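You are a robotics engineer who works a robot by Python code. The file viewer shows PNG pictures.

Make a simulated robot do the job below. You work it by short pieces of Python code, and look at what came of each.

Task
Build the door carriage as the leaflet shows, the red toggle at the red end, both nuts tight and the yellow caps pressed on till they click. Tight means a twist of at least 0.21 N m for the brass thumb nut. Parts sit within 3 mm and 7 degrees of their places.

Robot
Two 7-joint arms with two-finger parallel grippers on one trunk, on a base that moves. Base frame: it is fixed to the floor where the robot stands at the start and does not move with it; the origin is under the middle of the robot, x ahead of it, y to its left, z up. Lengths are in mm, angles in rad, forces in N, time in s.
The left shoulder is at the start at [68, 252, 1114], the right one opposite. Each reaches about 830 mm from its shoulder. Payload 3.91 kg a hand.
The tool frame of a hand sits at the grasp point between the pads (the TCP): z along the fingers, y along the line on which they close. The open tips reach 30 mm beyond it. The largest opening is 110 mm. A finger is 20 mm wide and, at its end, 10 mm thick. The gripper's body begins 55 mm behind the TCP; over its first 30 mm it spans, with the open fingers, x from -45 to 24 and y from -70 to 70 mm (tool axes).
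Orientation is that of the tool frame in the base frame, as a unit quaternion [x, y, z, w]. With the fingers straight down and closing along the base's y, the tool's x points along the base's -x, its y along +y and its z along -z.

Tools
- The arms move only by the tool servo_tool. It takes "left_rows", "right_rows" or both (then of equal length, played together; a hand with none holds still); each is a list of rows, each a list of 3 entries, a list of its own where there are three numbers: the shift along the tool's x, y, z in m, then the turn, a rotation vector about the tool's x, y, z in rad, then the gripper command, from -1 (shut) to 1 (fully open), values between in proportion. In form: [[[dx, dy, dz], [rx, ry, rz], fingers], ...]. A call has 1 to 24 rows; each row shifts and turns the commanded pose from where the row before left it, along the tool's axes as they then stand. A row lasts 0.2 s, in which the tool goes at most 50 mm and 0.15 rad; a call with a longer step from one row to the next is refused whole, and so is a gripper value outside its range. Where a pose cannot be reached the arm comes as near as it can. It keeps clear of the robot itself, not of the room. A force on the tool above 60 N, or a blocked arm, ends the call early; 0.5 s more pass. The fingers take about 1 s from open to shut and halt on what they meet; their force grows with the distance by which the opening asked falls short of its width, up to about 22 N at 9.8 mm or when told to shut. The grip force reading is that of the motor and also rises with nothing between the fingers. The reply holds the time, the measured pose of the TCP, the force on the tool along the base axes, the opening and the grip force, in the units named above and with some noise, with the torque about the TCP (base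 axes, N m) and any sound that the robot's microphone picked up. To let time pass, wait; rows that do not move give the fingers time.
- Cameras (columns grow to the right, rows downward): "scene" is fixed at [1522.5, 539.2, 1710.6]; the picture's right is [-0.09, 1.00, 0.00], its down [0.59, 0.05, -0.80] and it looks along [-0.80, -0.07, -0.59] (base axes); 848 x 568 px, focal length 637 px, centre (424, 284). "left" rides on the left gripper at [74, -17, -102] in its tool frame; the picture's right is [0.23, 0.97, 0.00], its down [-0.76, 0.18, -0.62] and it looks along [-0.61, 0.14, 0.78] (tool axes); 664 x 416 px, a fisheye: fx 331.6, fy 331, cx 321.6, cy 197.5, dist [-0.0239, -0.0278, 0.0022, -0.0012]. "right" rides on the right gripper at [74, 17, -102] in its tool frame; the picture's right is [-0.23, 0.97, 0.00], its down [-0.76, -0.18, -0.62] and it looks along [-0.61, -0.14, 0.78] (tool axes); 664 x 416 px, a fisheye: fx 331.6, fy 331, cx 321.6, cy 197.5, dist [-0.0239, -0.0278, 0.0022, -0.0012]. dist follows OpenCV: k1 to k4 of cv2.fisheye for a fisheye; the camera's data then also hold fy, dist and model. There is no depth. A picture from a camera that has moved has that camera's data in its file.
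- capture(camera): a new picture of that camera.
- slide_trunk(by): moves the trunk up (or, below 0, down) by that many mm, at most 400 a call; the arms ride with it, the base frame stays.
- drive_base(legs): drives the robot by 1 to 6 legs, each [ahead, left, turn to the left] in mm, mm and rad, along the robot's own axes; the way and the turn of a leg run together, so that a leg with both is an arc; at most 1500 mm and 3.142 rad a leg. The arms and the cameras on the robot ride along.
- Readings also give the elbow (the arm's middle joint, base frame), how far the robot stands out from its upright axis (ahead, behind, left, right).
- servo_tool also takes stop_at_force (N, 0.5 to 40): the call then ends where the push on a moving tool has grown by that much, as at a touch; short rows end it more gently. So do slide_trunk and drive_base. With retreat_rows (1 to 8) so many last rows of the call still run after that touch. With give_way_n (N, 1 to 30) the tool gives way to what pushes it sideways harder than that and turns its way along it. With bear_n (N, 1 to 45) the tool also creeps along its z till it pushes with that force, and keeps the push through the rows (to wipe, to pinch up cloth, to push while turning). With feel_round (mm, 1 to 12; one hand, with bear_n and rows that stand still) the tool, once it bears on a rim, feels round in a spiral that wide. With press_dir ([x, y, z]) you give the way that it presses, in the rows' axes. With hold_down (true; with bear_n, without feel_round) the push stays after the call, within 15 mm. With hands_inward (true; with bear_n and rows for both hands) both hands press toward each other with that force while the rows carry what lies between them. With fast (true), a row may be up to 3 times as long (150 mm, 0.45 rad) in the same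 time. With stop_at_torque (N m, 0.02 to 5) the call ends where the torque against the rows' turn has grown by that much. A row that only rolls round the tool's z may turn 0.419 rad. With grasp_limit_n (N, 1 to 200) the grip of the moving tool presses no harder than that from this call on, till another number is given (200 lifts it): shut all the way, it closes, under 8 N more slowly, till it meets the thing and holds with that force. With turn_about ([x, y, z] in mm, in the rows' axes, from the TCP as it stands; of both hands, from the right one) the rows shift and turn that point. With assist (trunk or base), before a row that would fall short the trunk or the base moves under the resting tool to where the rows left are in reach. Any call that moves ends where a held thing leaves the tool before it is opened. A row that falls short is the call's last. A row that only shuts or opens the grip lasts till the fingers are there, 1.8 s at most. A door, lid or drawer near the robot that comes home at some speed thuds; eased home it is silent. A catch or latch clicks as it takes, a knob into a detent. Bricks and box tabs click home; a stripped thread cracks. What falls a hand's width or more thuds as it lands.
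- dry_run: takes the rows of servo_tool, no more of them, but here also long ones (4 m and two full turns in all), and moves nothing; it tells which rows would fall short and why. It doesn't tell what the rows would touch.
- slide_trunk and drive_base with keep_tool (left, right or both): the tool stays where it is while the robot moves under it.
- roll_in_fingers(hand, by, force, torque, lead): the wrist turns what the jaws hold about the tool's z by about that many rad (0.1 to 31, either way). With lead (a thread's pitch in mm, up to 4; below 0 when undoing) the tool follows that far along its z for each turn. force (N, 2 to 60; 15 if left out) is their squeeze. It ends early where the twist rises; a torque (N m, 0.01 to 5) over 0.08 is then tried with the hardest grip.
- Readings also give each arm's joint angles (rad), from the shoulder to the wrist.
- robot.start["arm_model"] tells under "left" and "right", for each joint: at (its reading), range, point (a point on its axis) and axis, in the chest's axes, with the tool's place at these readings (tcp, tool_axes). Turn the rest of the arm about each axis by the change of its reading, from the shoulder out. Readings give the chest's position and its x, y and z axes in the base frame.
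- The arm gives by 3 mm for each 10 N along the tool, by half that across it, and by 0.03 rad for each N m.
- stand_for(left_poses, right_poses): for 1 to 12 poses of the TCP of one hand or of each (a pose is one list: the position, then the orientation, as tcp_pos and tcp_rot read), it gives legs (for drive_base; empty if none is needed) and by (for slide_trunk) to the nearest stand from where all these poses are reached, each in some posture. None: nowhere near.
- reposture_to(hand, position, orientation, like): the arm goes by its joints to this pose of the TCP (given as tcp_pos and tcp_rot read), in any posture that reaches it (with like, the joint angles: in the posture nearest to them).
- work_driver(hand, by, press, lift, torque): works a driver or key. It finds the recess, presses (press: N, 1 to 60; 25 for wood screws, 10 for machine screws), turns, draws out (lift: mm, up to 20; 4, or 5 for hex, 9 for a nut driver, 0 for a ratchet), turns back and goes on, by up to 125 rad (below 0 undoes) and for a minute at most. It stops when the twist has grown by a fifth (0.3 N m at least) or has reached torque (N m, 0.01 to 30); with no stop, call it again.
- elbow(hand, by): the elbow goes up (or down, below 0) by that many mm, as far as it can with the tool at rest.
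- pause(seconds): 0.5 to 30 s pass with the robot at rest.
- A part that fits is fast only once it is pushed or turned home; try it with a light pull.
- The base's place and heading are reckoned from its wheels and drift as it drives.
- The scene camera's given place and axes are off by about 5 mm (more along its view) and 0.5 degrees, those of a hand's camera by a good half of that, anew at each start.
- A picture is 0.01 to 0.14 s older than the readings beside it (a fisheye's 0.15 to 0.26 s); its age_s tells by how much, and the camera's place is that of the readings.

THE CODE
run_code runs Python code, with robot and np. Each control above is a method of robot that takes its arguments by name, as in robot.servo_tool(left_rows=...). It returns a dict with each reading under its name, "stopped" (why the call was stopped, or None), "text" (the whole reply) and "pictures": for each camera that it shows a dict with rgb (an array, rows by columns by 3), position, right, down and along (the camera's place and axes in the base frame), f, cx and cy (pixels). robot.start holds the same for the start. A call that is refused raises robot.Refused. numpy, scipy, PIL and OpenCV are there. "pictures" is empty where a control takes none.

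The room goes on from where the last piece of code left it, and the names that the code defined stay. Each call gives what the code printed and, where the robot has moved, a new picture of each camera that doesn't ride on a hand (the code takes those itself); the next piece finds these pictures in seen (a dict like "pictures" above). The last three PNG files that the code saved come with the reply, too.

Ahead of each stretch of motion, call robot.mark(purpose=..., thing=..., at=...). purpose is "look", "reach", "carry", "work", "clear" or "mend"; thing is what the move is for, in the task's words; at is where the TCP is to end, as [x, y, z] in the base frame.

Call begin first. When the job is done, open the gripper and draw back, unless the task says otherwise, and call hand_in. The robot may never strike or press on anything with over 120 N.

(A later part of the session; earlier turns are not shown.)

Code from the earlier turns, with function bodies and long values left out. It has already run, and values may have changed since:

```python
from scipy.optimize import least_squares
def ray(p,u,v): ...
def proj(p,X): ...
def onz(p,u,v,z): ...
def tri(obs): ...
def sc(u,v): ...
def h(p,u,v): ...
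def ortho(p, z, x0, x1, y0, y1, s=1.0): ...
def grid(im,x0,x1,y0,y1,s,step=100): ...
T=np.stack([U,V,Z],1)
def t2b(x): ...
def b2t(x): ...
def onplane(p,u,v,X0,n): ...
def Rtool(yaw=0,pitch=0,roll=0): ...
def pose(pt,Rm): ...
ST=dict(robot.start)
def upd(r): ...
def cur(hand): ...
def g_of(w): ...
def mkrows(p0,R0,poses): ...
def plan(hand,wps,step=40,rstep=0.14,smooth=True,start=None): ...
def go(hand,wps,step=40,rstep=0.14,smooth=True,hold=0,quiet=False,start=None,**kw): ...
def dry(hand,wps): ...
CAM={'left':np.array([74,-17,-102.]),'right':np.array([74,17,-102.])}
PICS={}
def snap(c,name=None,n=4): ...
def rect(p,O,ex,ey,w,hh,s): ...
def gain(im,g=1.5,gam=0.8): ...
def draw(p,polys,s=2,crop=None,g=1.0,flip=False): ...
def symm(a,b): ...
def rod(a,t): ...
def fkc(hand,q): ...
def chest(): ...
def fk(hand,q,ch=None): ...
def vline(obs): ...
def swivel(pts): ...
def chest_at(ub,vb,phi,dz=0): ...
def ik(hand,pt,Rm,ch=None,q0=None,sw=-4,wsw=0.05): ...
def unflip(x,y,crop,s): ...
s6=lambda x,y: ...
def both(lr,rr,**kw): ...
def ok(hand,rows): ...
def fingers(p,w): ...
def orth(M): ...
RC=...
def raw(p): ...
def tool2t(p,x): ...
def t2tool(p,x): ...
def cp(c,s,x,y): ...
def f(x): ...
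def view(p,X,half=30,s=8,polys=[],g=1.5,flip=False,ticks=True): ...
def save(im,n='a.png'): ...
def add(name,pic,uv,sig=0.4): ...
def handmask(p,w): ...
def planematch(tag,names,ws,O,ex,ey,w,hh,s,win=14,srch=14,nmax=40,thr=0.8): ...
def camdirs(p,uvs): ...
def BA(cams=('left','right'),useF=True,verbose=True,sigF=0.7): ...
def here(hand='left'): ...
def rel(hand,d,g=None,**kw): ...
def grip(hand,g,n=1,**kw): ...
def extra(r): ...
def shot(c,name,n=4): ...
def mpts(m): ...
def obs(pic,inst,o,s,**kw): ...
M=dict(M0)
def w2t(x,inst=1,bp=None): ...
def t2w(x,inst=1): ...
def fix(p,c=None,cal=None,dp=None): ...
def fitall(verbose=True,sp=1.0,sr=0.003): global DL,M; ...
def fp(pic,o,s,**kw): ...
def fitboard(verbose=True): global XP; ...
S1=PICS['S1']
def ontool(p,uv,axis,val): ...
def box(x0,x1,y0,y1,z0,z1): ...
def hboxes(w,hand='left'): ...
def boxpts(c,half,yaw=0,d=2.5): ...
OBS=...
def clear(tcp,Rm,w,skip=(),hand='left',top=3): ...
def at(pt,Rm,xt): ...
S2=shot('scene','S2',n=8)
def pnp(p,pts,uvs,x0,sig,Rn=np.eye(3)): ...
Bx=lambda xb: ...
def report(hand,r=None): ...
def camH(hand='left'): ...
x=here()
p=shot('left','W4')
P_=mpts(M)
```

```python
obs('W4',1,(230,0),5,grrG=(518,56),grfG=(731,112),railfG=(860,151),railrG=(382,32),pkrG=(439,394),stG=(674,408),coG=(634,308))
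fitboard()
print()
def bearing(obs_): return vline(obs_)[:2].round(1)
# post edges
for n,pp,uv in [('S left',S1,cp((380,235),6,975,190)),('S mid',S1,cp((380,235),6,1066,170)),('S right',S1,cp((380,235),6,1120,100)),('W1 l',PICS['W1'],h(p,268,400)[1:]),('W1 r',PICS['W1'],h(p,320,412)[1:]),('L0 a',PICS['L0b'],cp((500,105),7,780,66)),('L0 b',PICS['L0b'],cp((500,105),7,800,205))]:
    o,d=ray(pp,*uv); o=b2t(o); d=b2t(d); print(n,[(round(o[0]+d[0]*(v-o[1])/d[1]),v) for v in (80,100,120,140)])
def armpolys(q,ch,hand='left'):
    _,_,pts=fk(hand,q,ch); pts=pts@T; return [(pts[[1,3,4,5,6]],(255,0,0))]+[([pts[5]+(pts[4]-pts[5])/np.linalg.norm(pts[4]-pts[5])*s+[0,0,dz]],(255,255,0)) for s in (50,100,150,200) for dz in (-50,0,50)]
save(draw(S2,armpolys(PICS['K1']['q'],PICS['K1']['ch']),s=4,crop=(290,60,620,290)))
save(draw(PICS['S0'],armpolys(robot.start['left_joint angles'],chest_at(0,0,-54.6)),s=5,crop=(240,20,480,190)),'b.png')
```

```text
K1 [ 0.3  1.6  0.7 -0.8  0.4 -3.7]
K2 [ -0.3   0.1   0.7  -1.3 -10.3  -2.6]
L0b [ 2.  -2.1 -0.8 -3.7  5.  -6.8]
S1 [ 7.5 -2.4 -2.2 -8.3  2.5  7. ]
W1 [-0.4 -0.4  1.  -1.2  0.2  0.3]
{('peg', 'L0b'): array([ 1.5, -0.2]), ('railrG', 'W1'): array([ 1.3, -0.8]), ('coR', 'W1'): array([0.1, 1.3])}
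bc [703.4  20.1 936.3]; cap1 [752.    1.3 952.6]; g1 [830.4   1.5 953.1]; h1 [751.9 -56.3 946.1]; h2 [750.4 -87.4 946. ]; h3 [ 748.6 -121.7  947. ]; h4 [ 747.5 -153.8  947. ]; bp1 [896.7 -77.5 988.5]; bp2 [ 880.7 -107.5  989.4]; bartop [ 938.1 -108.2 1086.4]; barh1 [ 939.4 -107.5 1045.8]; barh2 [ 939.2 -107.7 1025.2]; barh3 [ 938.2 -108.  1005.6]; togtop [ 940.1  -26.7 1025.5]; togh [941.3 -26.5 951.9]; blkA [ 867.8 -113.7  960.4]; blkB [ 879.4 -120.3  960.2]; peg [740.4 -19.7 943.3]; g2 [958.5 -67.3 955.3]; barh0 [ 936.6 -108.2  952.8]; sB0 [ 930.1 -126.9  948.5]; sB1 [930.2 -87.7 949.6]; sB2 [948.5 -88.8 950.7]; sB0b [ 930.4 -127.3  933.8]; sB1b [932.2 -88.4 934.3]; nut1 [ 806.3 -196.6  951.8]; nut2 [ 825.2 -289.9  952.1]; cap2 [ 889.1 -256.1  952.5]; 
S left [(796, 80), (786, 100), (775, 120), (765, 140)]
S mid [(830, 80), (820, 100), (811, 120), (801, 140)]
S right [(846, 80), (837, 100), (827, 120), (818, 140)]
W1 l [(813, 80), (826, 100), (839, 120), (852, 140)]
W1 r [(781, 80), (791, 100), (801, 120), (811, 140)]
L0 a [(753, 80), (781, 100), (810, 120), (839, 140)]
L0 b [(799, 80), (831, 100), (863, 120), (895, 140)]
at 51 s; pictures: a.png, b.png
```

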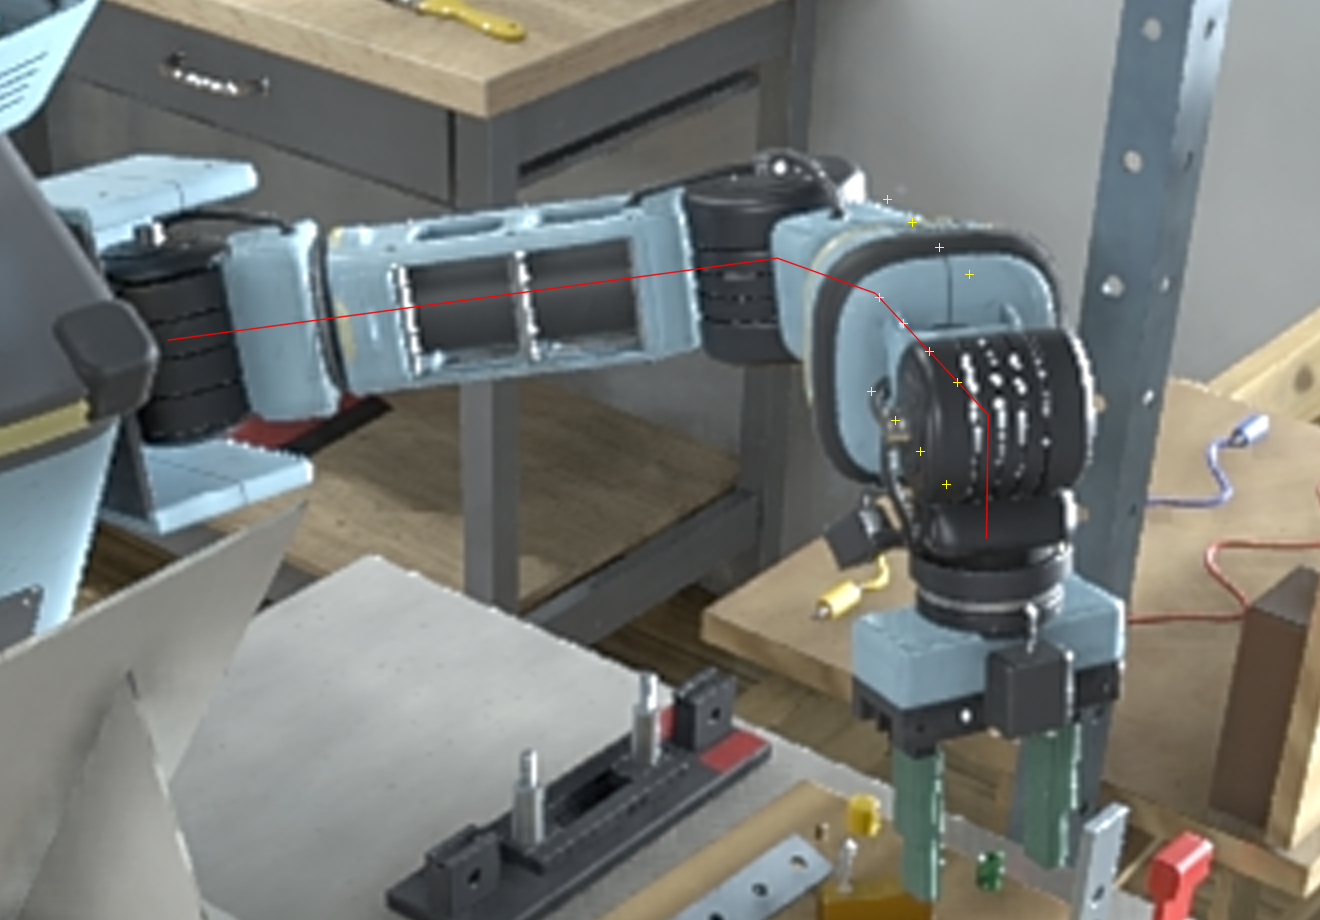

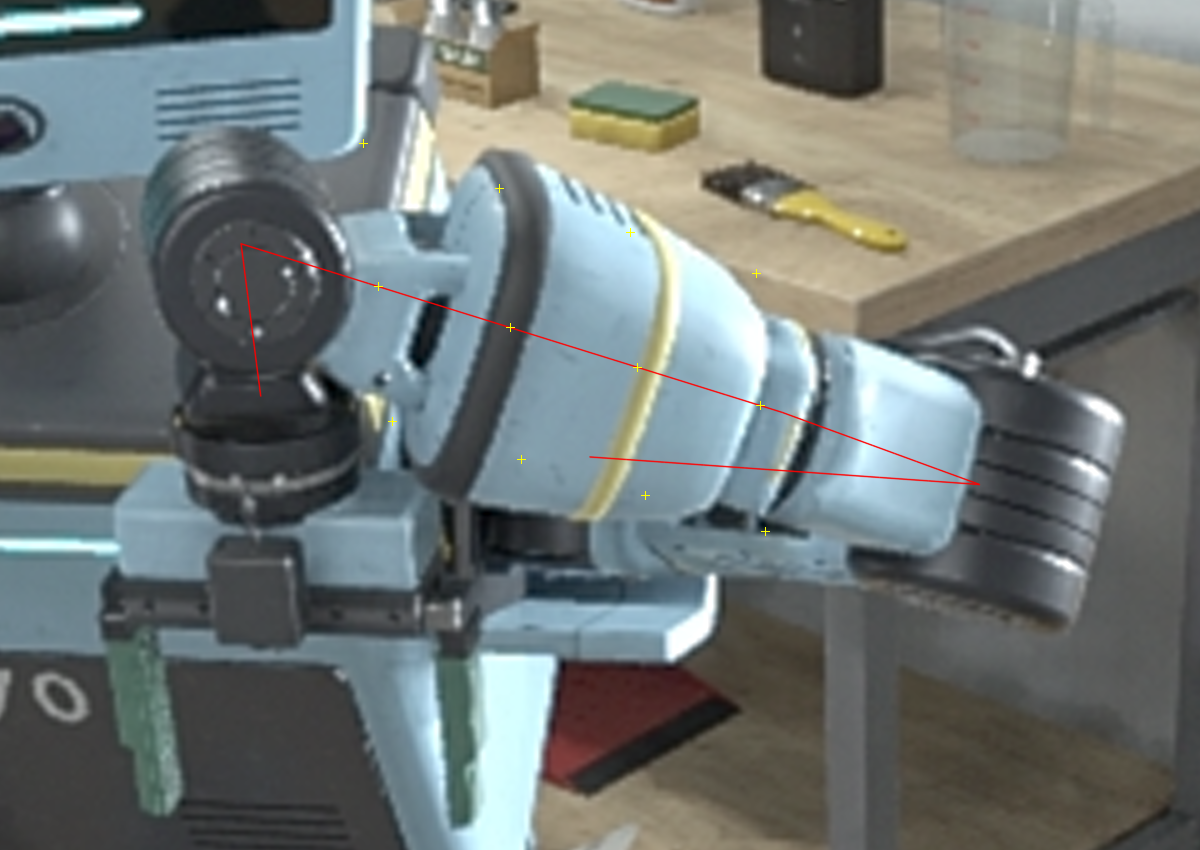

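```python
OBS['post']=boxpts([805,119,1200],[20,20,300],d=10)
lf=np.array([[457+0.5*s,v,927+0.866*s] for s in np.arange(0,312,10) for v in np.arange(-668,-246,10.)]); OBS['leaflet']=lf
OBS['bar']=boxpts([940,-108,1011],[3.5,13.5,76]); OBS['sockB']=boxpts([940,-108,942],[9.5,20,7]); OBS['sockT']=boxpts([941,-26.5,942],[9.5,20,7])
def armclear(q,hand='left',ch=None,skip=(),top=2):
    _,_,pts=fk(hand,q,ch); pts=pts@T; s,e,w=pts[1],pts[3],pts[5]; a=(pts[4]-w)/np.linalg.norm(pts[4]-w)
    sp=[(w,56,'wr')]+[(w+a*d,58,'fa') for d in (85,110,135,160)]+[(w+a*200,45,'fa2'),((pts[4]+e)/2,48,'fa2'),(e,62,'el')]+[(s+(e-s)*k,55,'ua') for k in (.25,.5,.75)]
    out=[(round(float(np.linalg.norm(P_-c,axis=1).min()-r)),n,t) for n,P_ in OBS.items() if n not in skip for c,r,t in sp]
    return sorted(out)[:top]
def check(tcp,Rm,w,hand='left',sw=5,q0=None,skip=(),ch=None):
    q,e,pts=ik(hand,tcp,Rm,sw=sw,q0=q0,ch=ch); print('q',q.round(2),'err %.1f'%e,armclear(q,hand,ch,skip),clear(tcp,Rm,w,skip,hand)); return q
print(swivel(fk('left',ST['left_joint angles'])[2]),[swivel(fk('left',PICS[n]['q'])[2])[0] for n in ['K1','K2','K3']])
for yaw,pit in [(90,0),(90,15),(90,20),(60,15),(60,20)]:
    Rg=Rtool(yaw,pit); check(at([830.4,1.5,945],Rg,[0,0,30]),Rg,26)
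```

```text
(np.float64(0.6528346645337665), np.float64(1.0)) [np.float64(-1.2303364534236207), np.float64(2.048069177644192), np.float64(3.163847840092548)]
q [ 2.36  1.08 -1.82  1.52 -1.44  1.58 -0.94] err 0.0 [(-5, 'post', 'fa'), (-4, 'post', 'fa')] [(45.3, 'togH', 'rail'), (52.5, 'post', 'cbox'), (53.9, 'togS', 'rail')]
q [ 2.3   0.99 -1.77  1.55 -1.64  1.75 -0.82] err 0.0 [(22, 'post', 'fa'), (25, 'post', 'fa')] [(45.1, 'togH', 'rail'), (51.3, 'togS', 'rail'), (51.5, 'togH', 'blue')]
q [ 2.27  0.95 -1.75  1.55 -1.7   1.81 -0.8 ] err 0.0 [(29, 'post', 'fa'), (32, 'post', 'fa')] [(45.1, 'togH', 'rail'), (50.9, 'togS', 'rail'), (51.0, 'togH', 'blue')]
q [ 2.34  1.07 -1.8   1.68 -1.7   1.64 -1.29] err 0.0 [(31, 'post', 'fa'), (32, 'post', 'fa')] [(52.8, 'togH', 'rail'), (61.8, 'togS', 'rail'), (63.2, 'togH', 'blue')]
q [ 2.32  1.06 -1.78  1.73 -1.78  1.67 -1.23] err 0.0 [(41, 'post', 'fa'), (42, 'post', 'fa')] [(56.6, 'togH', 'rail'), (65.2, 'togS', 'rail'), (67.2, 'togH', 'blue')]
at 51 s; pictures: none, as the robot has not moved
```

```python
robot.mark(purpose='clear',thing='brass block',at=list(t2b([634,-81,1035])))
grip('left',g_of(26))
Rg=Rtool(60,15); tg=at([830.4,1.5,945],Rg,[0,0,30]); pre=tg+[-3,-5,24]
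robot.mark(purpose='reach',thing='green spring',at=list(t2b(tg)))
x=here()
wps=[(x+[0,0,50],),([700,-65,1040],Rtool(80,5)),(pre,Rg)]
if ok('left',plan('left',wps,step=35)):
    go('left',wps,step=35,smooth=False,hold=1); p=shot('left','G0'); save(draw(p,[],g=1.1))
    save(view(p,[830.4,1.5,945],(60,60),8,[([XP['g1']],(255,0,0)),([[830.4,1.5,936]],(255,255,0))],g=1.1),'b.png')
```

```text
left tcp [633.8 -80.8 979.4] z [ 0.003  0.003 -1.   ] y [-1.     0.015 -0.003] F [ 0.5 -0.2 -0.2] M [ 0.   -0.04  0.01] w 25.9 gf 0.0 t 51.5
left tcp [823.5  -9.5 998.2] z [ 0.126  0.226 -0.966] y [-0.869  0.496  0.003] F [ 0.5 -0.9  0.1] M [-0.01 -0.01  0.02] w 25.9 gf 0.0 t 53.9
G0 camH-read [ 0.32 -0.81 -0.51] fk-read [ 0.05 -0.4   0.02]
crop origin (261, 59) s 8
at 54 s; pictures: scene, a.png, b.png
```

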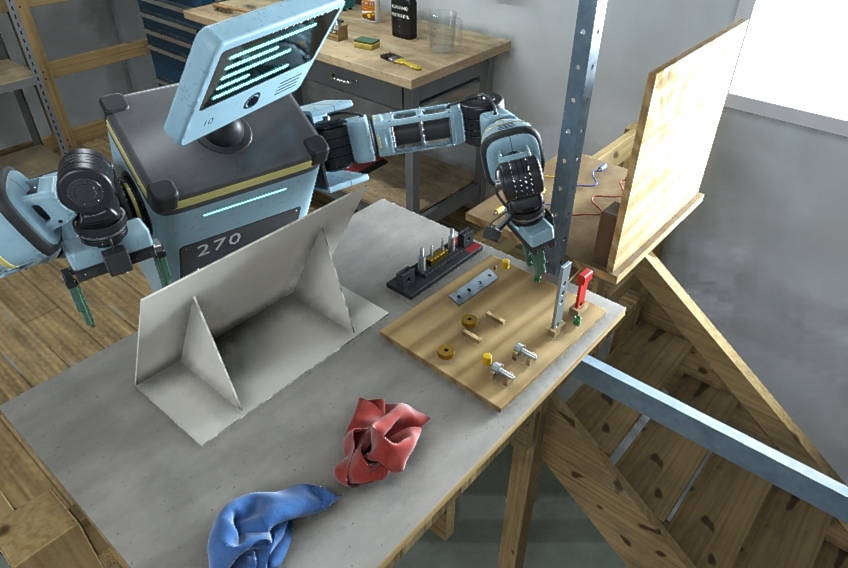

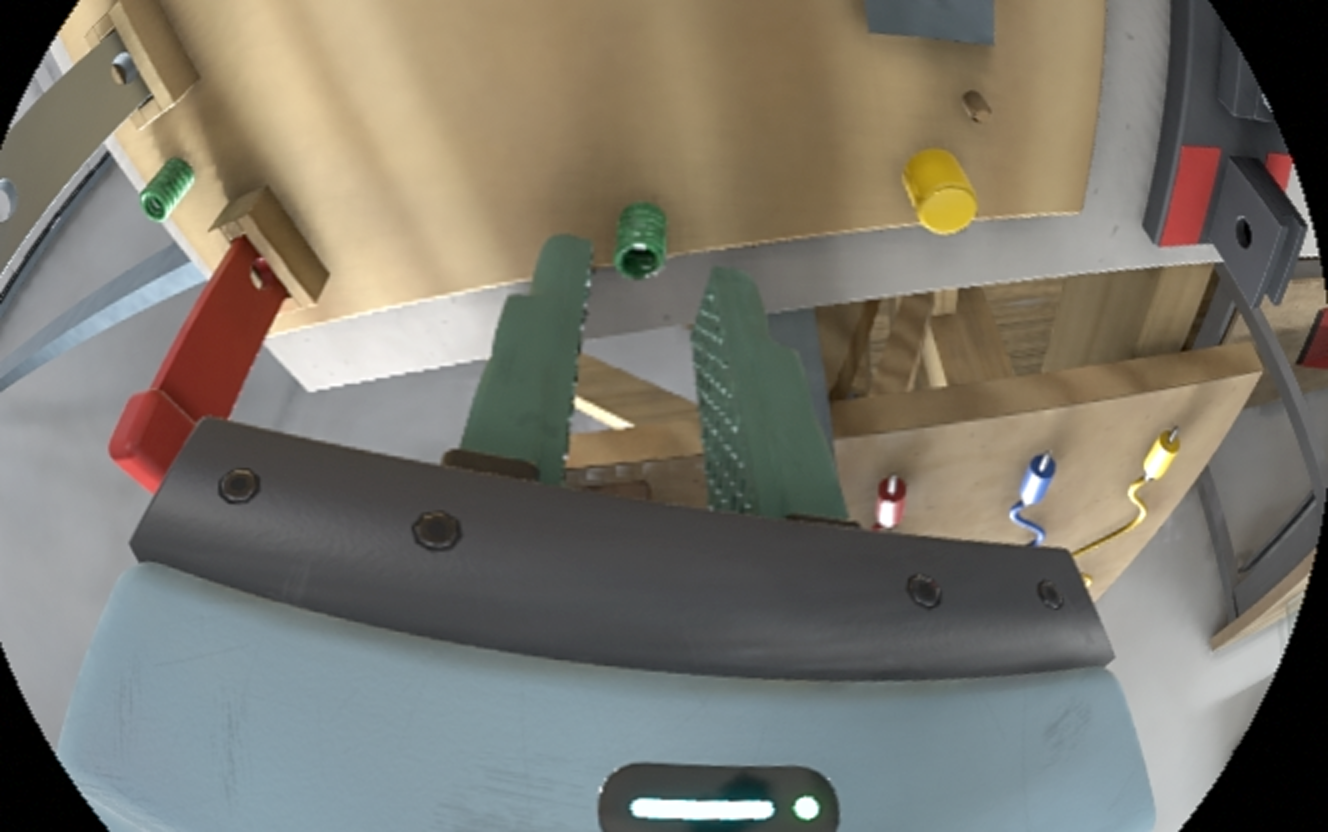

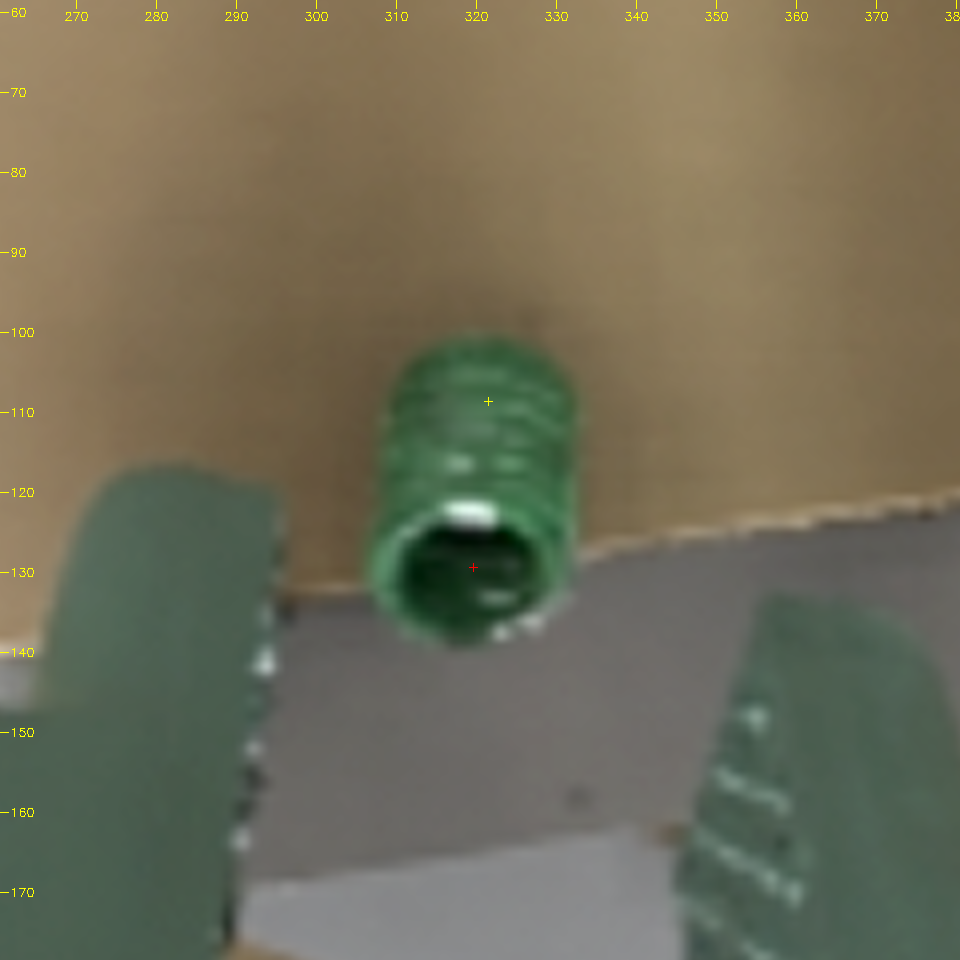

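```python
def circ(c,r,ax=(0,0,1),n=24):
    ax=np.array(ax,float); ax/=np.linalg.norm(ax); a=np.cross(ax,[0.3,1,0.1]); a/=np.linalg.norm(a); b=np.cross(ax,a); t=np.linspace(0,2*np.pi,n+1)
    return np.asarray(c,float)+r*(np.outer(np.cos(t),a)+np.outer(np.sin(t),b))
fp('G0',(261,59),8,g1=(470,573)); fp('G0',(0,0),2,g2=(154,205),cap1=(947,211),bc=(1082,211),togh=(260,273),barh0=(123,68),sB1=(178,102),sB1b=(200,78))
go('left',[(tg,)],step=15)
grip('left',-1,grasp_limit_n=10)
p=shot('left','G1'); zpick=here()[2]
save(view(p,[830.4,1.5,945],(50,50),8,[(circ([830.4,1.5,953.3],6.2),(255,0,0)),(circ([830.4,1.5,936.3],6.2),(255,255,0))],g=1.3))
Rs=Rtool(89.3,15); pinR=w2t([0,17,53-1.3])
tgw=at(pinR+[0,0,6+8.7],Rs,[0,0,30]); print(pinR,tgw)
robot.mark(purpose='carry',thing='green spring',at=list(t2b(tgw-[0,0,34])))
wps=[(here()+[-3,-3,30],),([740,-45,1050],Rtool(72,15)),(tgw+[15,0,10],Rs),(tgw,)]
if 8<ST['left_width']<15 and ok('left',plan('left',wps,step=30)):
    go('left',wps,step=30,hold=2); p=shot('left','G2'); P_=mpts(M)
    save(draw(p,[([w2t(v)],(255,255,0)) for v in P_.values()]+[([pinR],(255,0,0))],s=5,crop=(230,0,430,255),g=1.5),'b.png')
```

```text
left tcp [824.8  -5.7 974. ] z [ 0.126  0.227 -0.966] y [-0.869  0.494  0.003] F [-0.3  0.8  0.2] M [-0.   -0.03  0.03] w 25.9 gf 0.0 t 54.7
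left tcp [825.   -5.8 974. ] z [ 0.126  0.227 -0.966] y [-0.869  0.494  0.003] F [-0.4 -0.9  0.1] M [-0.01  0.01 -0.02] w 11.8 gf 8.7 t 55.9
G1 camH-read [ 1.14  1.17 -1.3 ] fk-read [ 1.23 -0.15  0.02]
crop origin (268, 96) s 8
[634.123 -64.684 989.473] [ 634.029  -72.448 1033.15 ]
left tcp [ 634.9  -72.  1034.6] z [ 0.006  0.255 -0.967] y [-1.     0.016 -0.002] F [-0.5 -0.3  0.1] M [-0.   -0.01 -0.02] w 11.8 gf 8.6 t 58.3
G2 camH-read [-0.25  0.53 -0.91] fk-read [ 0.41  0.24 -0.11]
at 58 s; pictures: scene, a.png, b.png
```

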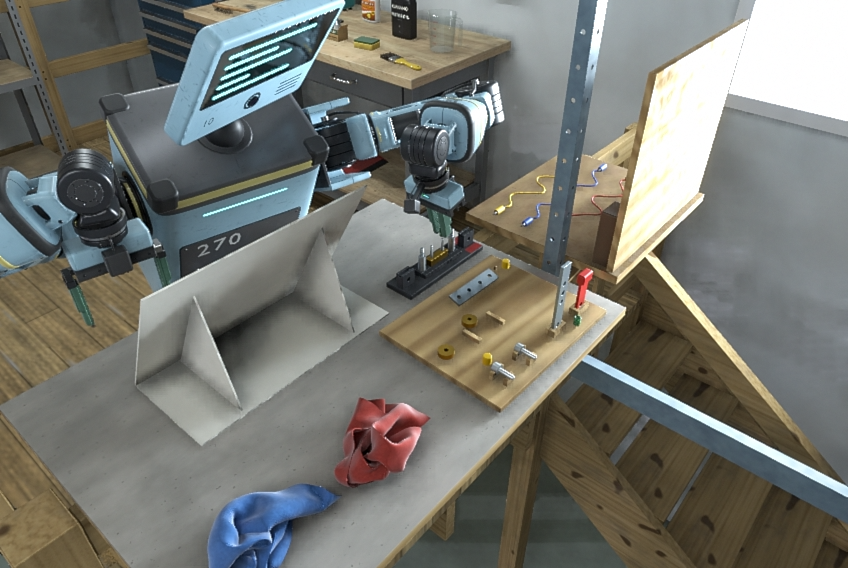

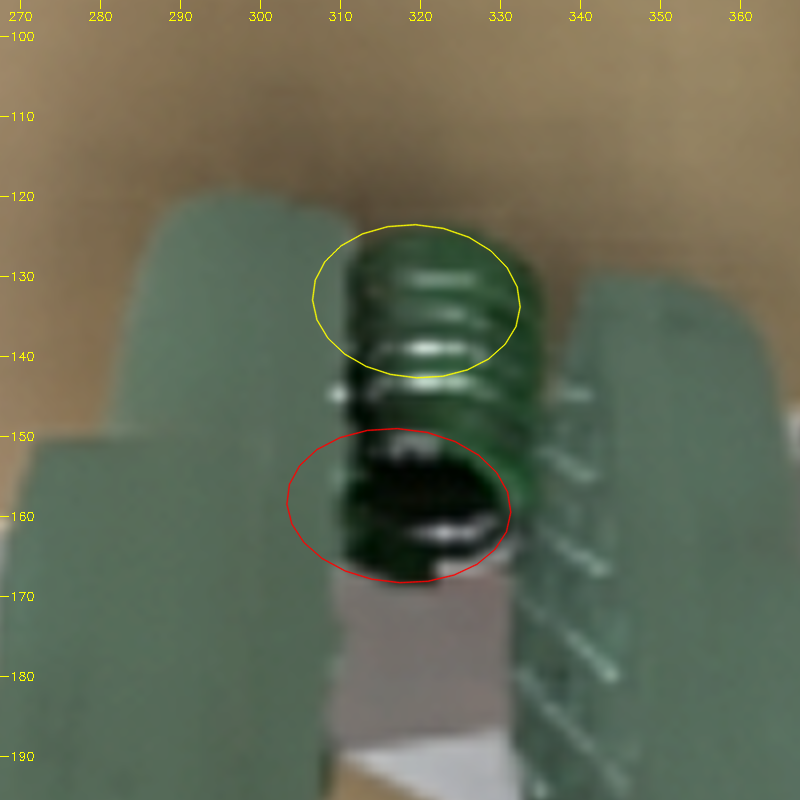

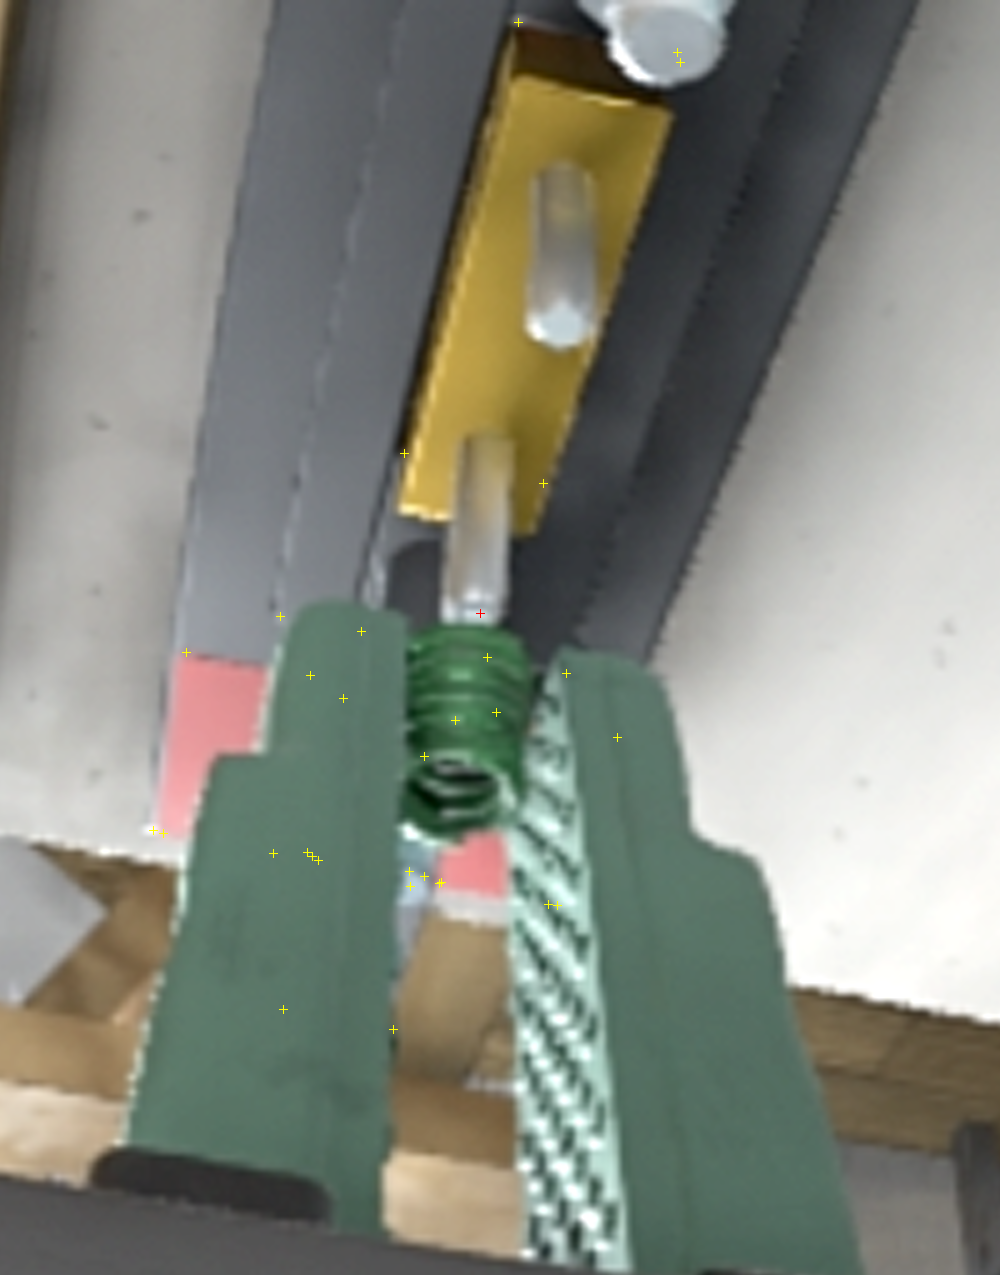

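```python
def locate(p,items,o,s,sp=1.0,sr=0.004):
    """refine picture's hand pose against work-frame points"""
    X=np.array([w2t(x) for x,uv in items]); uv=np.array([cp(o,s,*uv) for x,uv in items])
    f=lambda x: np.concatenate([((proj(fix(p,dp=x),X@T.T)-uv)/0.5).ravel(),x/np.repeat([sp,sr],3)])
    r=least_squares(f,np.zeros(6),x_scale=[1,1,1,.003,.003,.003],loss='soft_l1',f_scale=2); f(r.x)
    print('dp',(r.x*[1,1,1,1e3,1e3,1e3]).round(1),'res',(r.fun[:-6]/2).round(1)); return r.x
g1=PICS['G1']; sb=t2tool(g1,b2t(onz(g1,322.3,133.5,936.3))); st=t2tool(g1,b2t(onz(g1,320.3,159,953.3))); print(sb,st)
p=PICS['G2']; zb=-1.3
locate(p,[([8,-28,24+zb],(513,72)),([-8,-28,24+zb],(676,109)),([8,28,24+zb],(398,513)),([-8,28,24+zb],(536,536)),([0,-17,53+zb],(561,322)),([0,17,53+zb],(475,617)),(P_['stG'],(666,38)),(P_['rMO'],(181,652))],(230,0),5)
print(t2w(tool2t(p,sb)),t2w(tool2t(p,st)),t2w(b2t(onz(p,*cp((230,0),5,561,322),pinR[2]))),t2w(b2t(onz(p,*cp((230,0),5,475,617),pinR[2]))))
```

```text
[ 1.315  0.131 38.674] [-3.014  0.115 22.234]
dp [-0.9  1.1 -1.6 -0.1 -2.7 -3.8] res [-0.3 -0.2 -0.4  0.2 -0.  -0.6 -0.3  0.4  0.3 -0.1 -0.2 -0.8  0.6  0.8  0.3  0.3]
[ 0.186 19.381 57.541] [ 0.084 19.373 74.541] [  0.089 -16.914  51.7  ] [-0.199 17.5   51.7  ]
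at 58 s; pictures: none, as the robot has not moved
```

```python
aim=here()+[-0.3,-2.0,0]
go('left',[(aim+[0,0,-4.5],)],step=5)
x=here(); e=aim-x; print(e)
r=go('left',[(x+[e[0],e[1],-1],),(x+[e[0],e[1],-7],),(x+[e[0],e[1],-29],)],step=4,smooth=False,stop_at_force=3)
p=shot('left','G3'); save(draw(p,[],s=5,crop=(230,0,430,255),g=1.5))
```

```text
left tcp [ 634.8  -73.7 1029.1] z [ 0.004  0.256 -0.967] y [-1.     0.018  0.001] F [ 0.1  0.2 -0.1] M [ 0.01 -0.01 -0.02] w 11.8 gf 9.0 t 58.8
[-0.238 -0.361  5.5  ]
  >> stopped in row 3 (left hand): the force on the tool changed by as much as was asked; the commanded pose now lies on the row's line, as far along as the tool got
left tcp [ 633.9  -74.6 1025.7] z [ 0.009  0.254 -0.967] y [-1.     0.019 -0.004] F [ 0.7 -0.1  0.7] M [ 0.02  0.04 -0.01] w 11.8 gf 8.5 t 60.0
G3 camH-read [0.8  0.76 1.03] fk-read [ 1.07 -0.14  1.23]
at 60 s; pictures: scene, a.png
```

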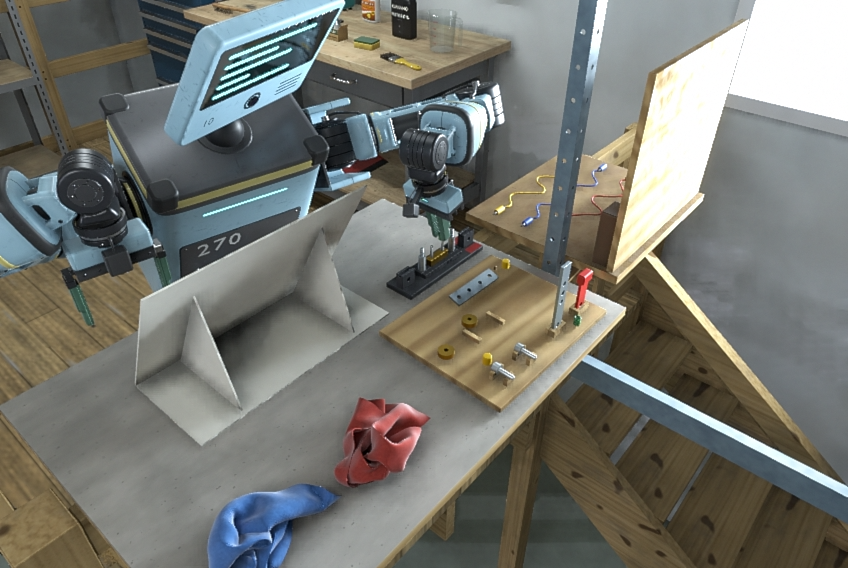

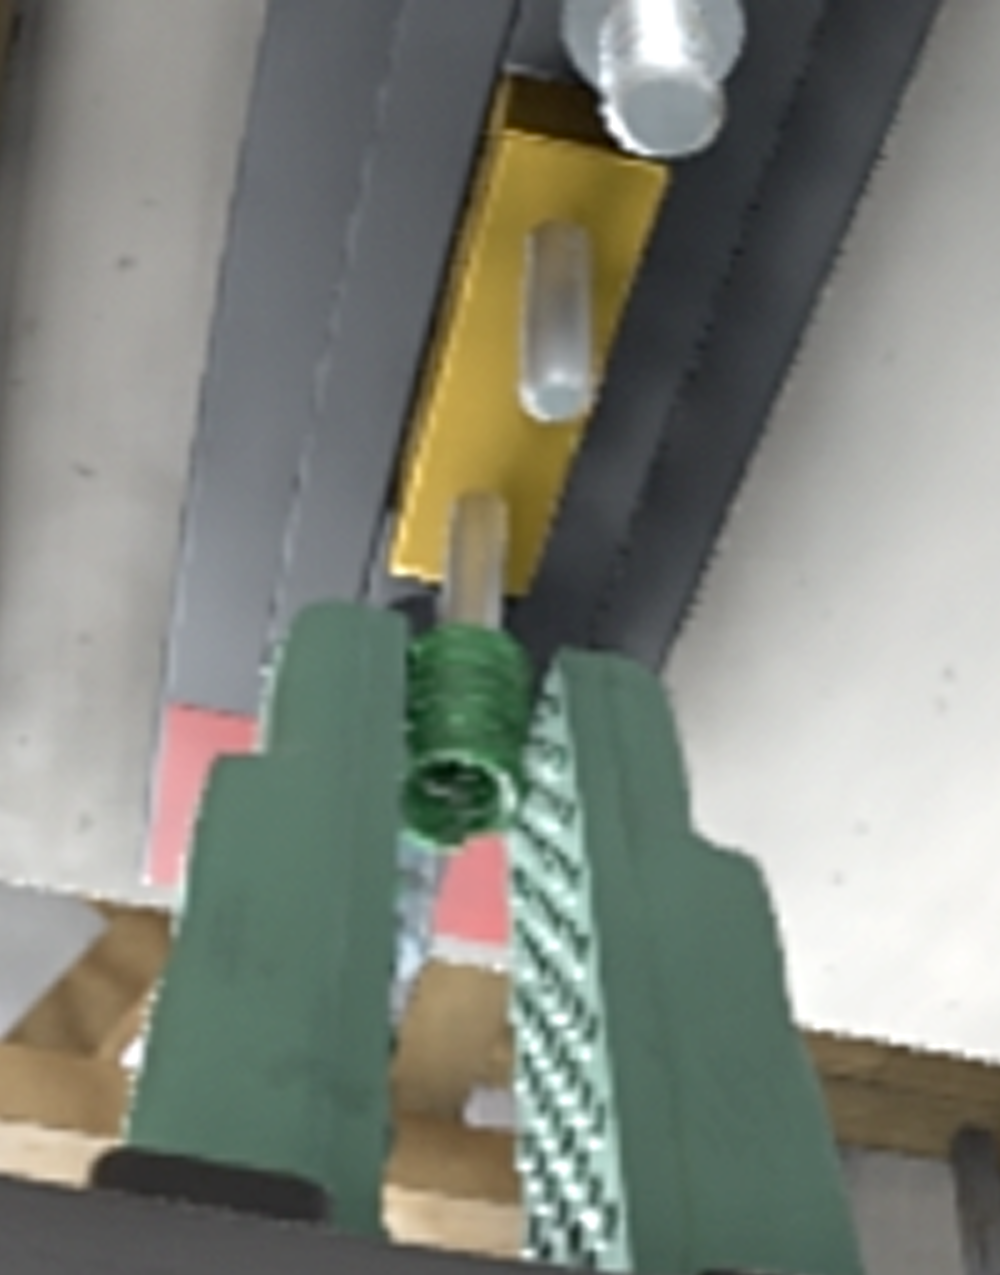

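```python
p=PICS['G3']
locate(p,[([8,-28,24+zb],(502,131)),([-8,-28,24+zb],(671,167)),([8,28,24+zb],(388,573)),([-8,28,24+zb],(528,596)),([0,-17,53+zb],(555,396)),(P_['stG'],(664,107)),(P_['rMO'],(168,702)),(P_['rEO'],(147,880))],(230,0),5)
print(t2w(tool2t(p,sb)),t2w(tool2t(p,st)))
ax=st-sb
ims=[]
for n in ['G2','G3']:
    p=PICS[n]
    ims.append(view(p,tool2t(p,sb),(35,45),10,[(tool2t(p,circ(sb,6.1,ax)),(255,255,0)),(tool2t(p,circ(st,6.1,ax)),(255,255,0)),(w2t(circ([0,17,53+zb],3)),(255,0,0)),(w2t(circ([0,17,24+zb],3)),(255,0,0))],g=1.4))
save(np.hstack(ims))
```

```text
dp [ 0.3  0.6  0.1 -2.1 -2.4 -0.7] res [ 0.1 -1.1 -0.3 -0.2 -0.3 -0.8 -0.5  0.3 -0.2 -0.2  0.4  1.6  0.3  0.2  0.3  0.3]
[ 0.252 16.261 50.279] [ 0.193 16.268 67.279]
crop origin (287, 89) s 10
crop origin (287, 89) s 10
at 60 s; pictures: a.png
```

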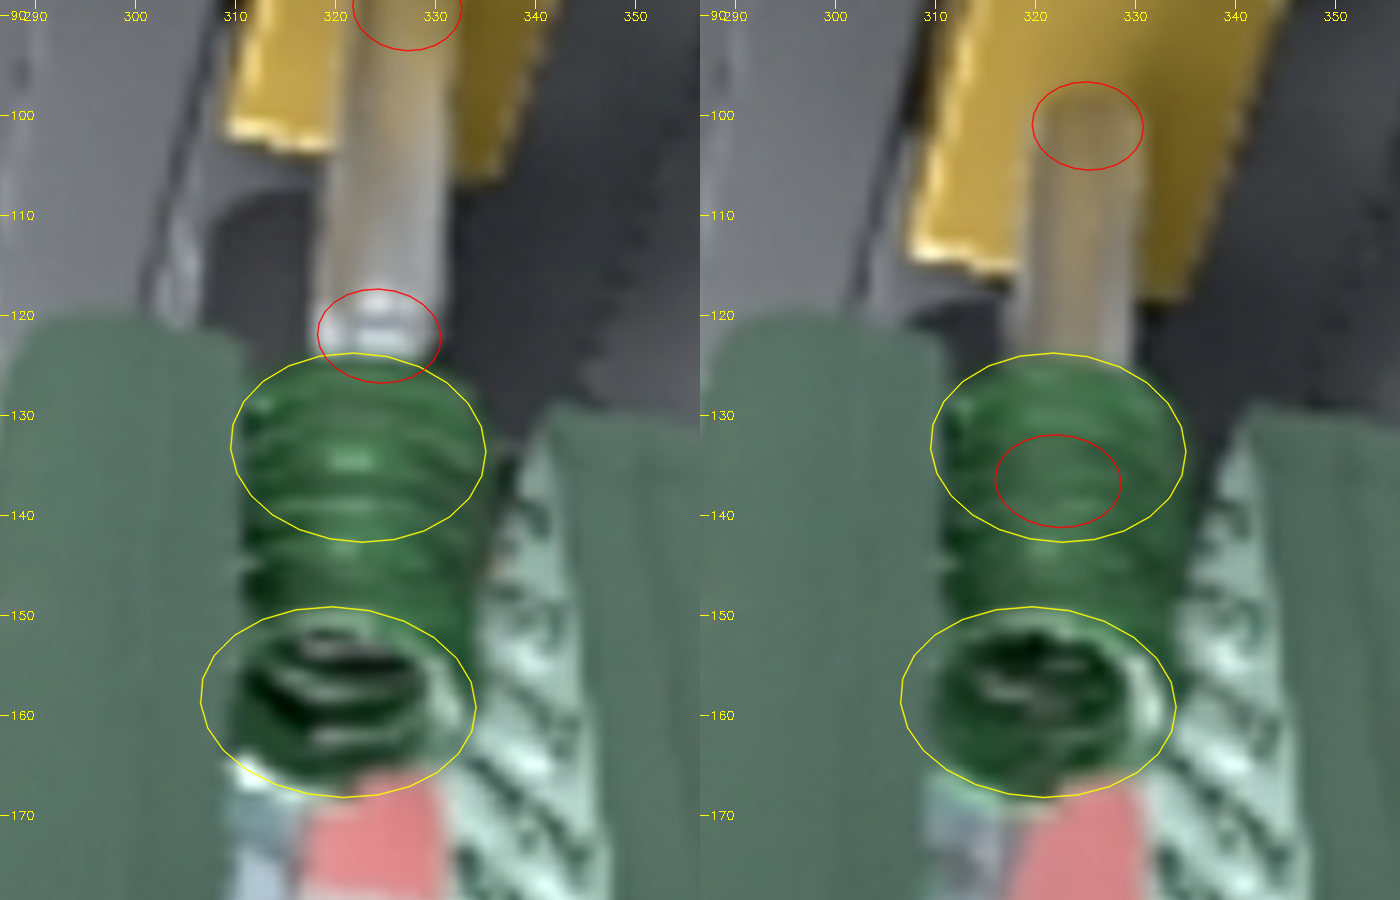

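```python
x=here()
r=go('left',[(x+[-0.3,1.3,0],),(x+[-0.3,1.3,-1],),(x+[-0.3,1.3,-3],),(x+[-0.3,1.3,-27],)],step=4,smooth=False,stop_at_force=3)
p=shot('left','G4'); save(draw(p,[],s=5,crop=(230,0,430,255),g=1.5))
```

```text
left tcp [633.8 -72.1 999.7] z [ 0.008  0.256 -0.967] y [-1.     0.018 -0.003] F [-0.7  0.5 -1.6] M [-0.01  0.03  0.  ] w 11.8 gf 8.7 t 62.1
G4 camH-read [ 0.61  0.03 -0.75] fk-read [ 0.77 -0.64 -0.1 ]
at 62 s; pictures: scene, a.png
```

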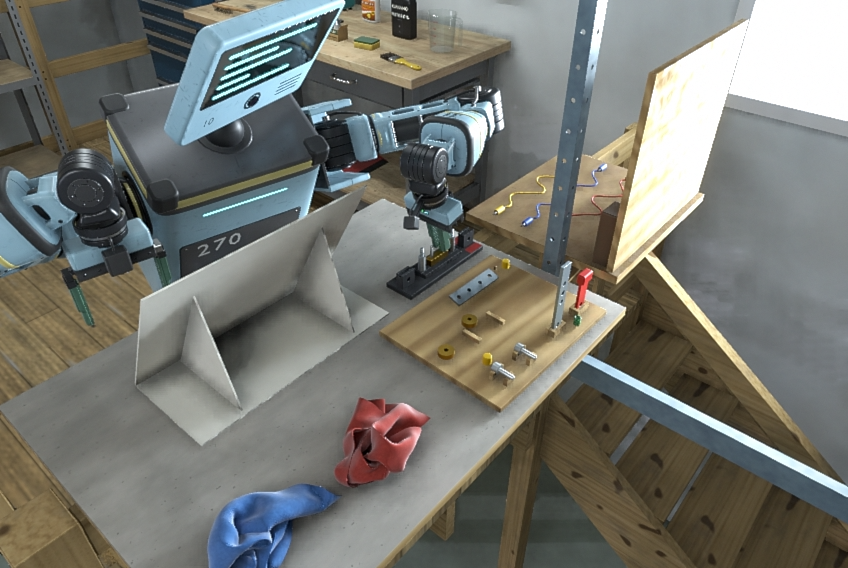

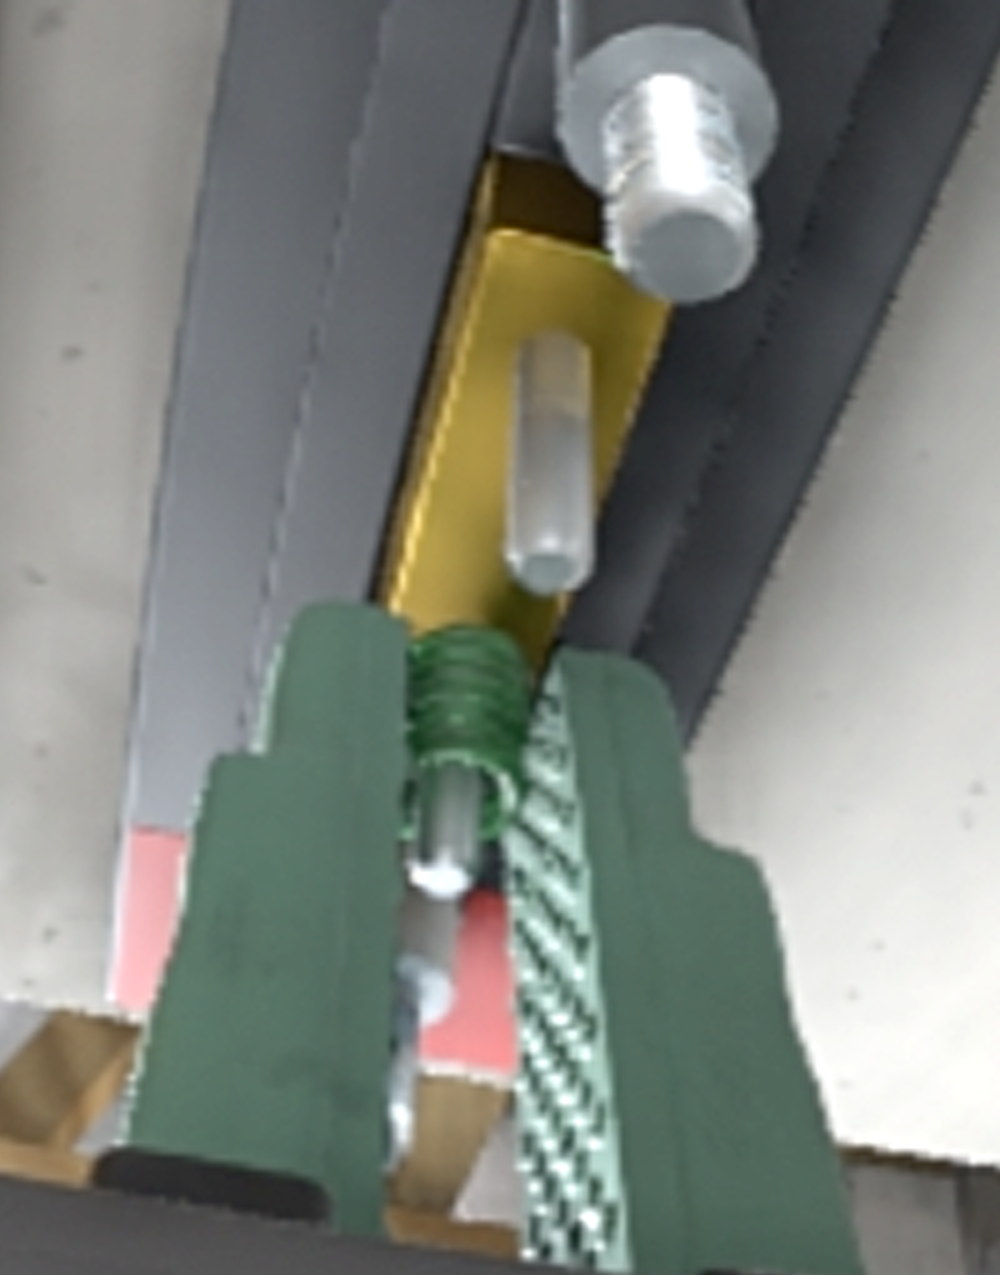

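```python
fp('G0',(0,0),2,tH0=(160,390),tH1=(135,455),tH2=(108,452),sT0=(243,212),sT1=(312,306))
fitboard(False); print({k:XP[k].round(1) for k in ['g2','togh','togtop','barh0','barh3','barh1','sB1','sB2','bc','g1']})
p=PICS['G0']
pl=[(np.array(box(936.5,943.5,-121.5,-94.5,936,1087)),(255,255,0)),(np.array(box(938,945,-38.5,-14.5,936,1006)),(255,255,0)),(np.array(box(933.5,948.5,-42.5,-10.5,1006,1026)),(0,255,255))]
save(np.hstack([draw(p,pl,s=4,crop=(0,0,180,260),g=1.1),draw(PICS['K1'],pl,s=4,crop=(275,0,485,260),g=1.1)]))
out=[]
for yaw in range(-20,200,10):
    for pit in range(-45,50,5):
        for xo in (-4,0,4):
            Rg=Rtool(yaw,pit); zt=947; tcp=at([958.5,-67.3,zt],Rg,[xo,0,30-3*abs(np.sin(np.radians(pit)))])
            wr=tcp-190*b2t(Rg[:,2])
            if np.linalg.norm(wr-[331,-74,1114])>636: continue
            out.append((clear(tcp,Rg,19,skip=('post','leaflet'),top=2),yaw,pit,xo))
out.sort(reverse=True)
for o in out[:25]: print(o)
```

```text
{'g2': array([958.4, -67. , 954.8]), 'togh': array([941.7, -26.7, 951.6]), 'togtop': array([ 940.3,  -26.8, 1025.3]), 'barh0': array([ 936.5, -108.4,  952.8]), 'barh3': array([ 938.3, -108.1, 1005.3]), 'barh1': array([ 939.5, -107.6, 1045.5]), 'sB1': array([930.9, -87.8, 948.1]), 'sB2': array([948.5, -88.9, 950.3]), 'bc': array([703.2,  19.5, 936.7]), 'g1': array([830.5,   1.5, 953.1])}
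([(2.4, 'bar', 'cam'), (2.8, 'togH', 'cbox')], 80, -5, 0)
([(2.4, 'bar', 'cam'), (2.8, 'togH', 'cbox')], 80, -5, -4)
([(1.9, 'togH', 'cbox'), (2.6, 'bar', 'wrist')], 90, -5, -4)
([(1.5, 'togH', 'cbox'), (3.4, 'togH', 'rail')], 90, -5, 0)
([(1.5, 'togH', 'cbox'), (2.3, 'bar', 'wrist')], 100, -5, 0)
([(1.3, 'togH', 'cbox'), (3.0, 'togH', 'rail')], 90, -5, 4)
([(1.3, 'bar', 'blue'), (1.8, 'togH', 'cbox')], 100, -5, -4)
([(1.2, 'sockB', 'tip1'), (1.3, 'sockT', 'tip-1')], 180, -35, 4)
([(1.2, 'sockB', 'tip1'), (1.3, 'sockT', 'tip-1')], 180, -35, 0)
([(1.2, 'sockB', 'tip1'), (1.3, 'sockT', 'tip-1')], 180, -40, 4)
([(1.2, 'sockB', 'tip1'), (1.3, 'sockT', 'tip-1')], 180, -40, 0)
([(1.2, 'sockB', 'tip1'), (1.3, 'sockT', 'tip-1')], 180, -40, -4)
([(1.2, 'sockB', 'tip1'), (1.3, 'sockT', 'tip-1')], 180, -45, 4)
([(1.2, 'sockB', 'tip1'), (1.3, 'sockT', 'tip-1')], 180, -45, 0)
([(1.2, 'sockB', 'tip1'), (1.3, 'sockT', 'tip-1')], 180, -45, -4)
([(1.2, 'sockB', 'tip-1'), (1.3, 'sockT', 'tip1')], 0, 45, 4)
([(1.2, 'sockB', 'tip-1'), (1.3, 'sockT', 'tip1')], 0, 45, 0)
([(1.2, 'sockB', 'tip-1'), (1.3, 'sockT', 'tip1')], 0, 45, -4)
([(1.2, 'sockB', 'tip-1'), (1.3, 'sockT', 'tip1')], 0, 40, 4)
([(1.2, 'sockB', 'tip-1'), (1.3, 'sockT', 'tip1')], 0, 40, 0)
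([(1.2, 'sockB', 'tip-1'), (1.3, 'sockT', 'tip1')], 0, 40, -4)
([(1.2, 'sockB', 'tip-1'), (1.3, 'sockT', 'tip1')], 0, 35, 0)
([(1.2, 'sockB', 'tip-1'), (1.3, 'sockT', 'tip1')], 0, 35, -4)
([(1.1, 'togH', 'cbox'), (3.0, 'togH', 'rail')], 100, -5, 4)
([(1.1, 'togH', 'cbox'), (1.8, 'bar', 'wrist')], 110, -5, 4)
at 62 s; pictures: a.png
```

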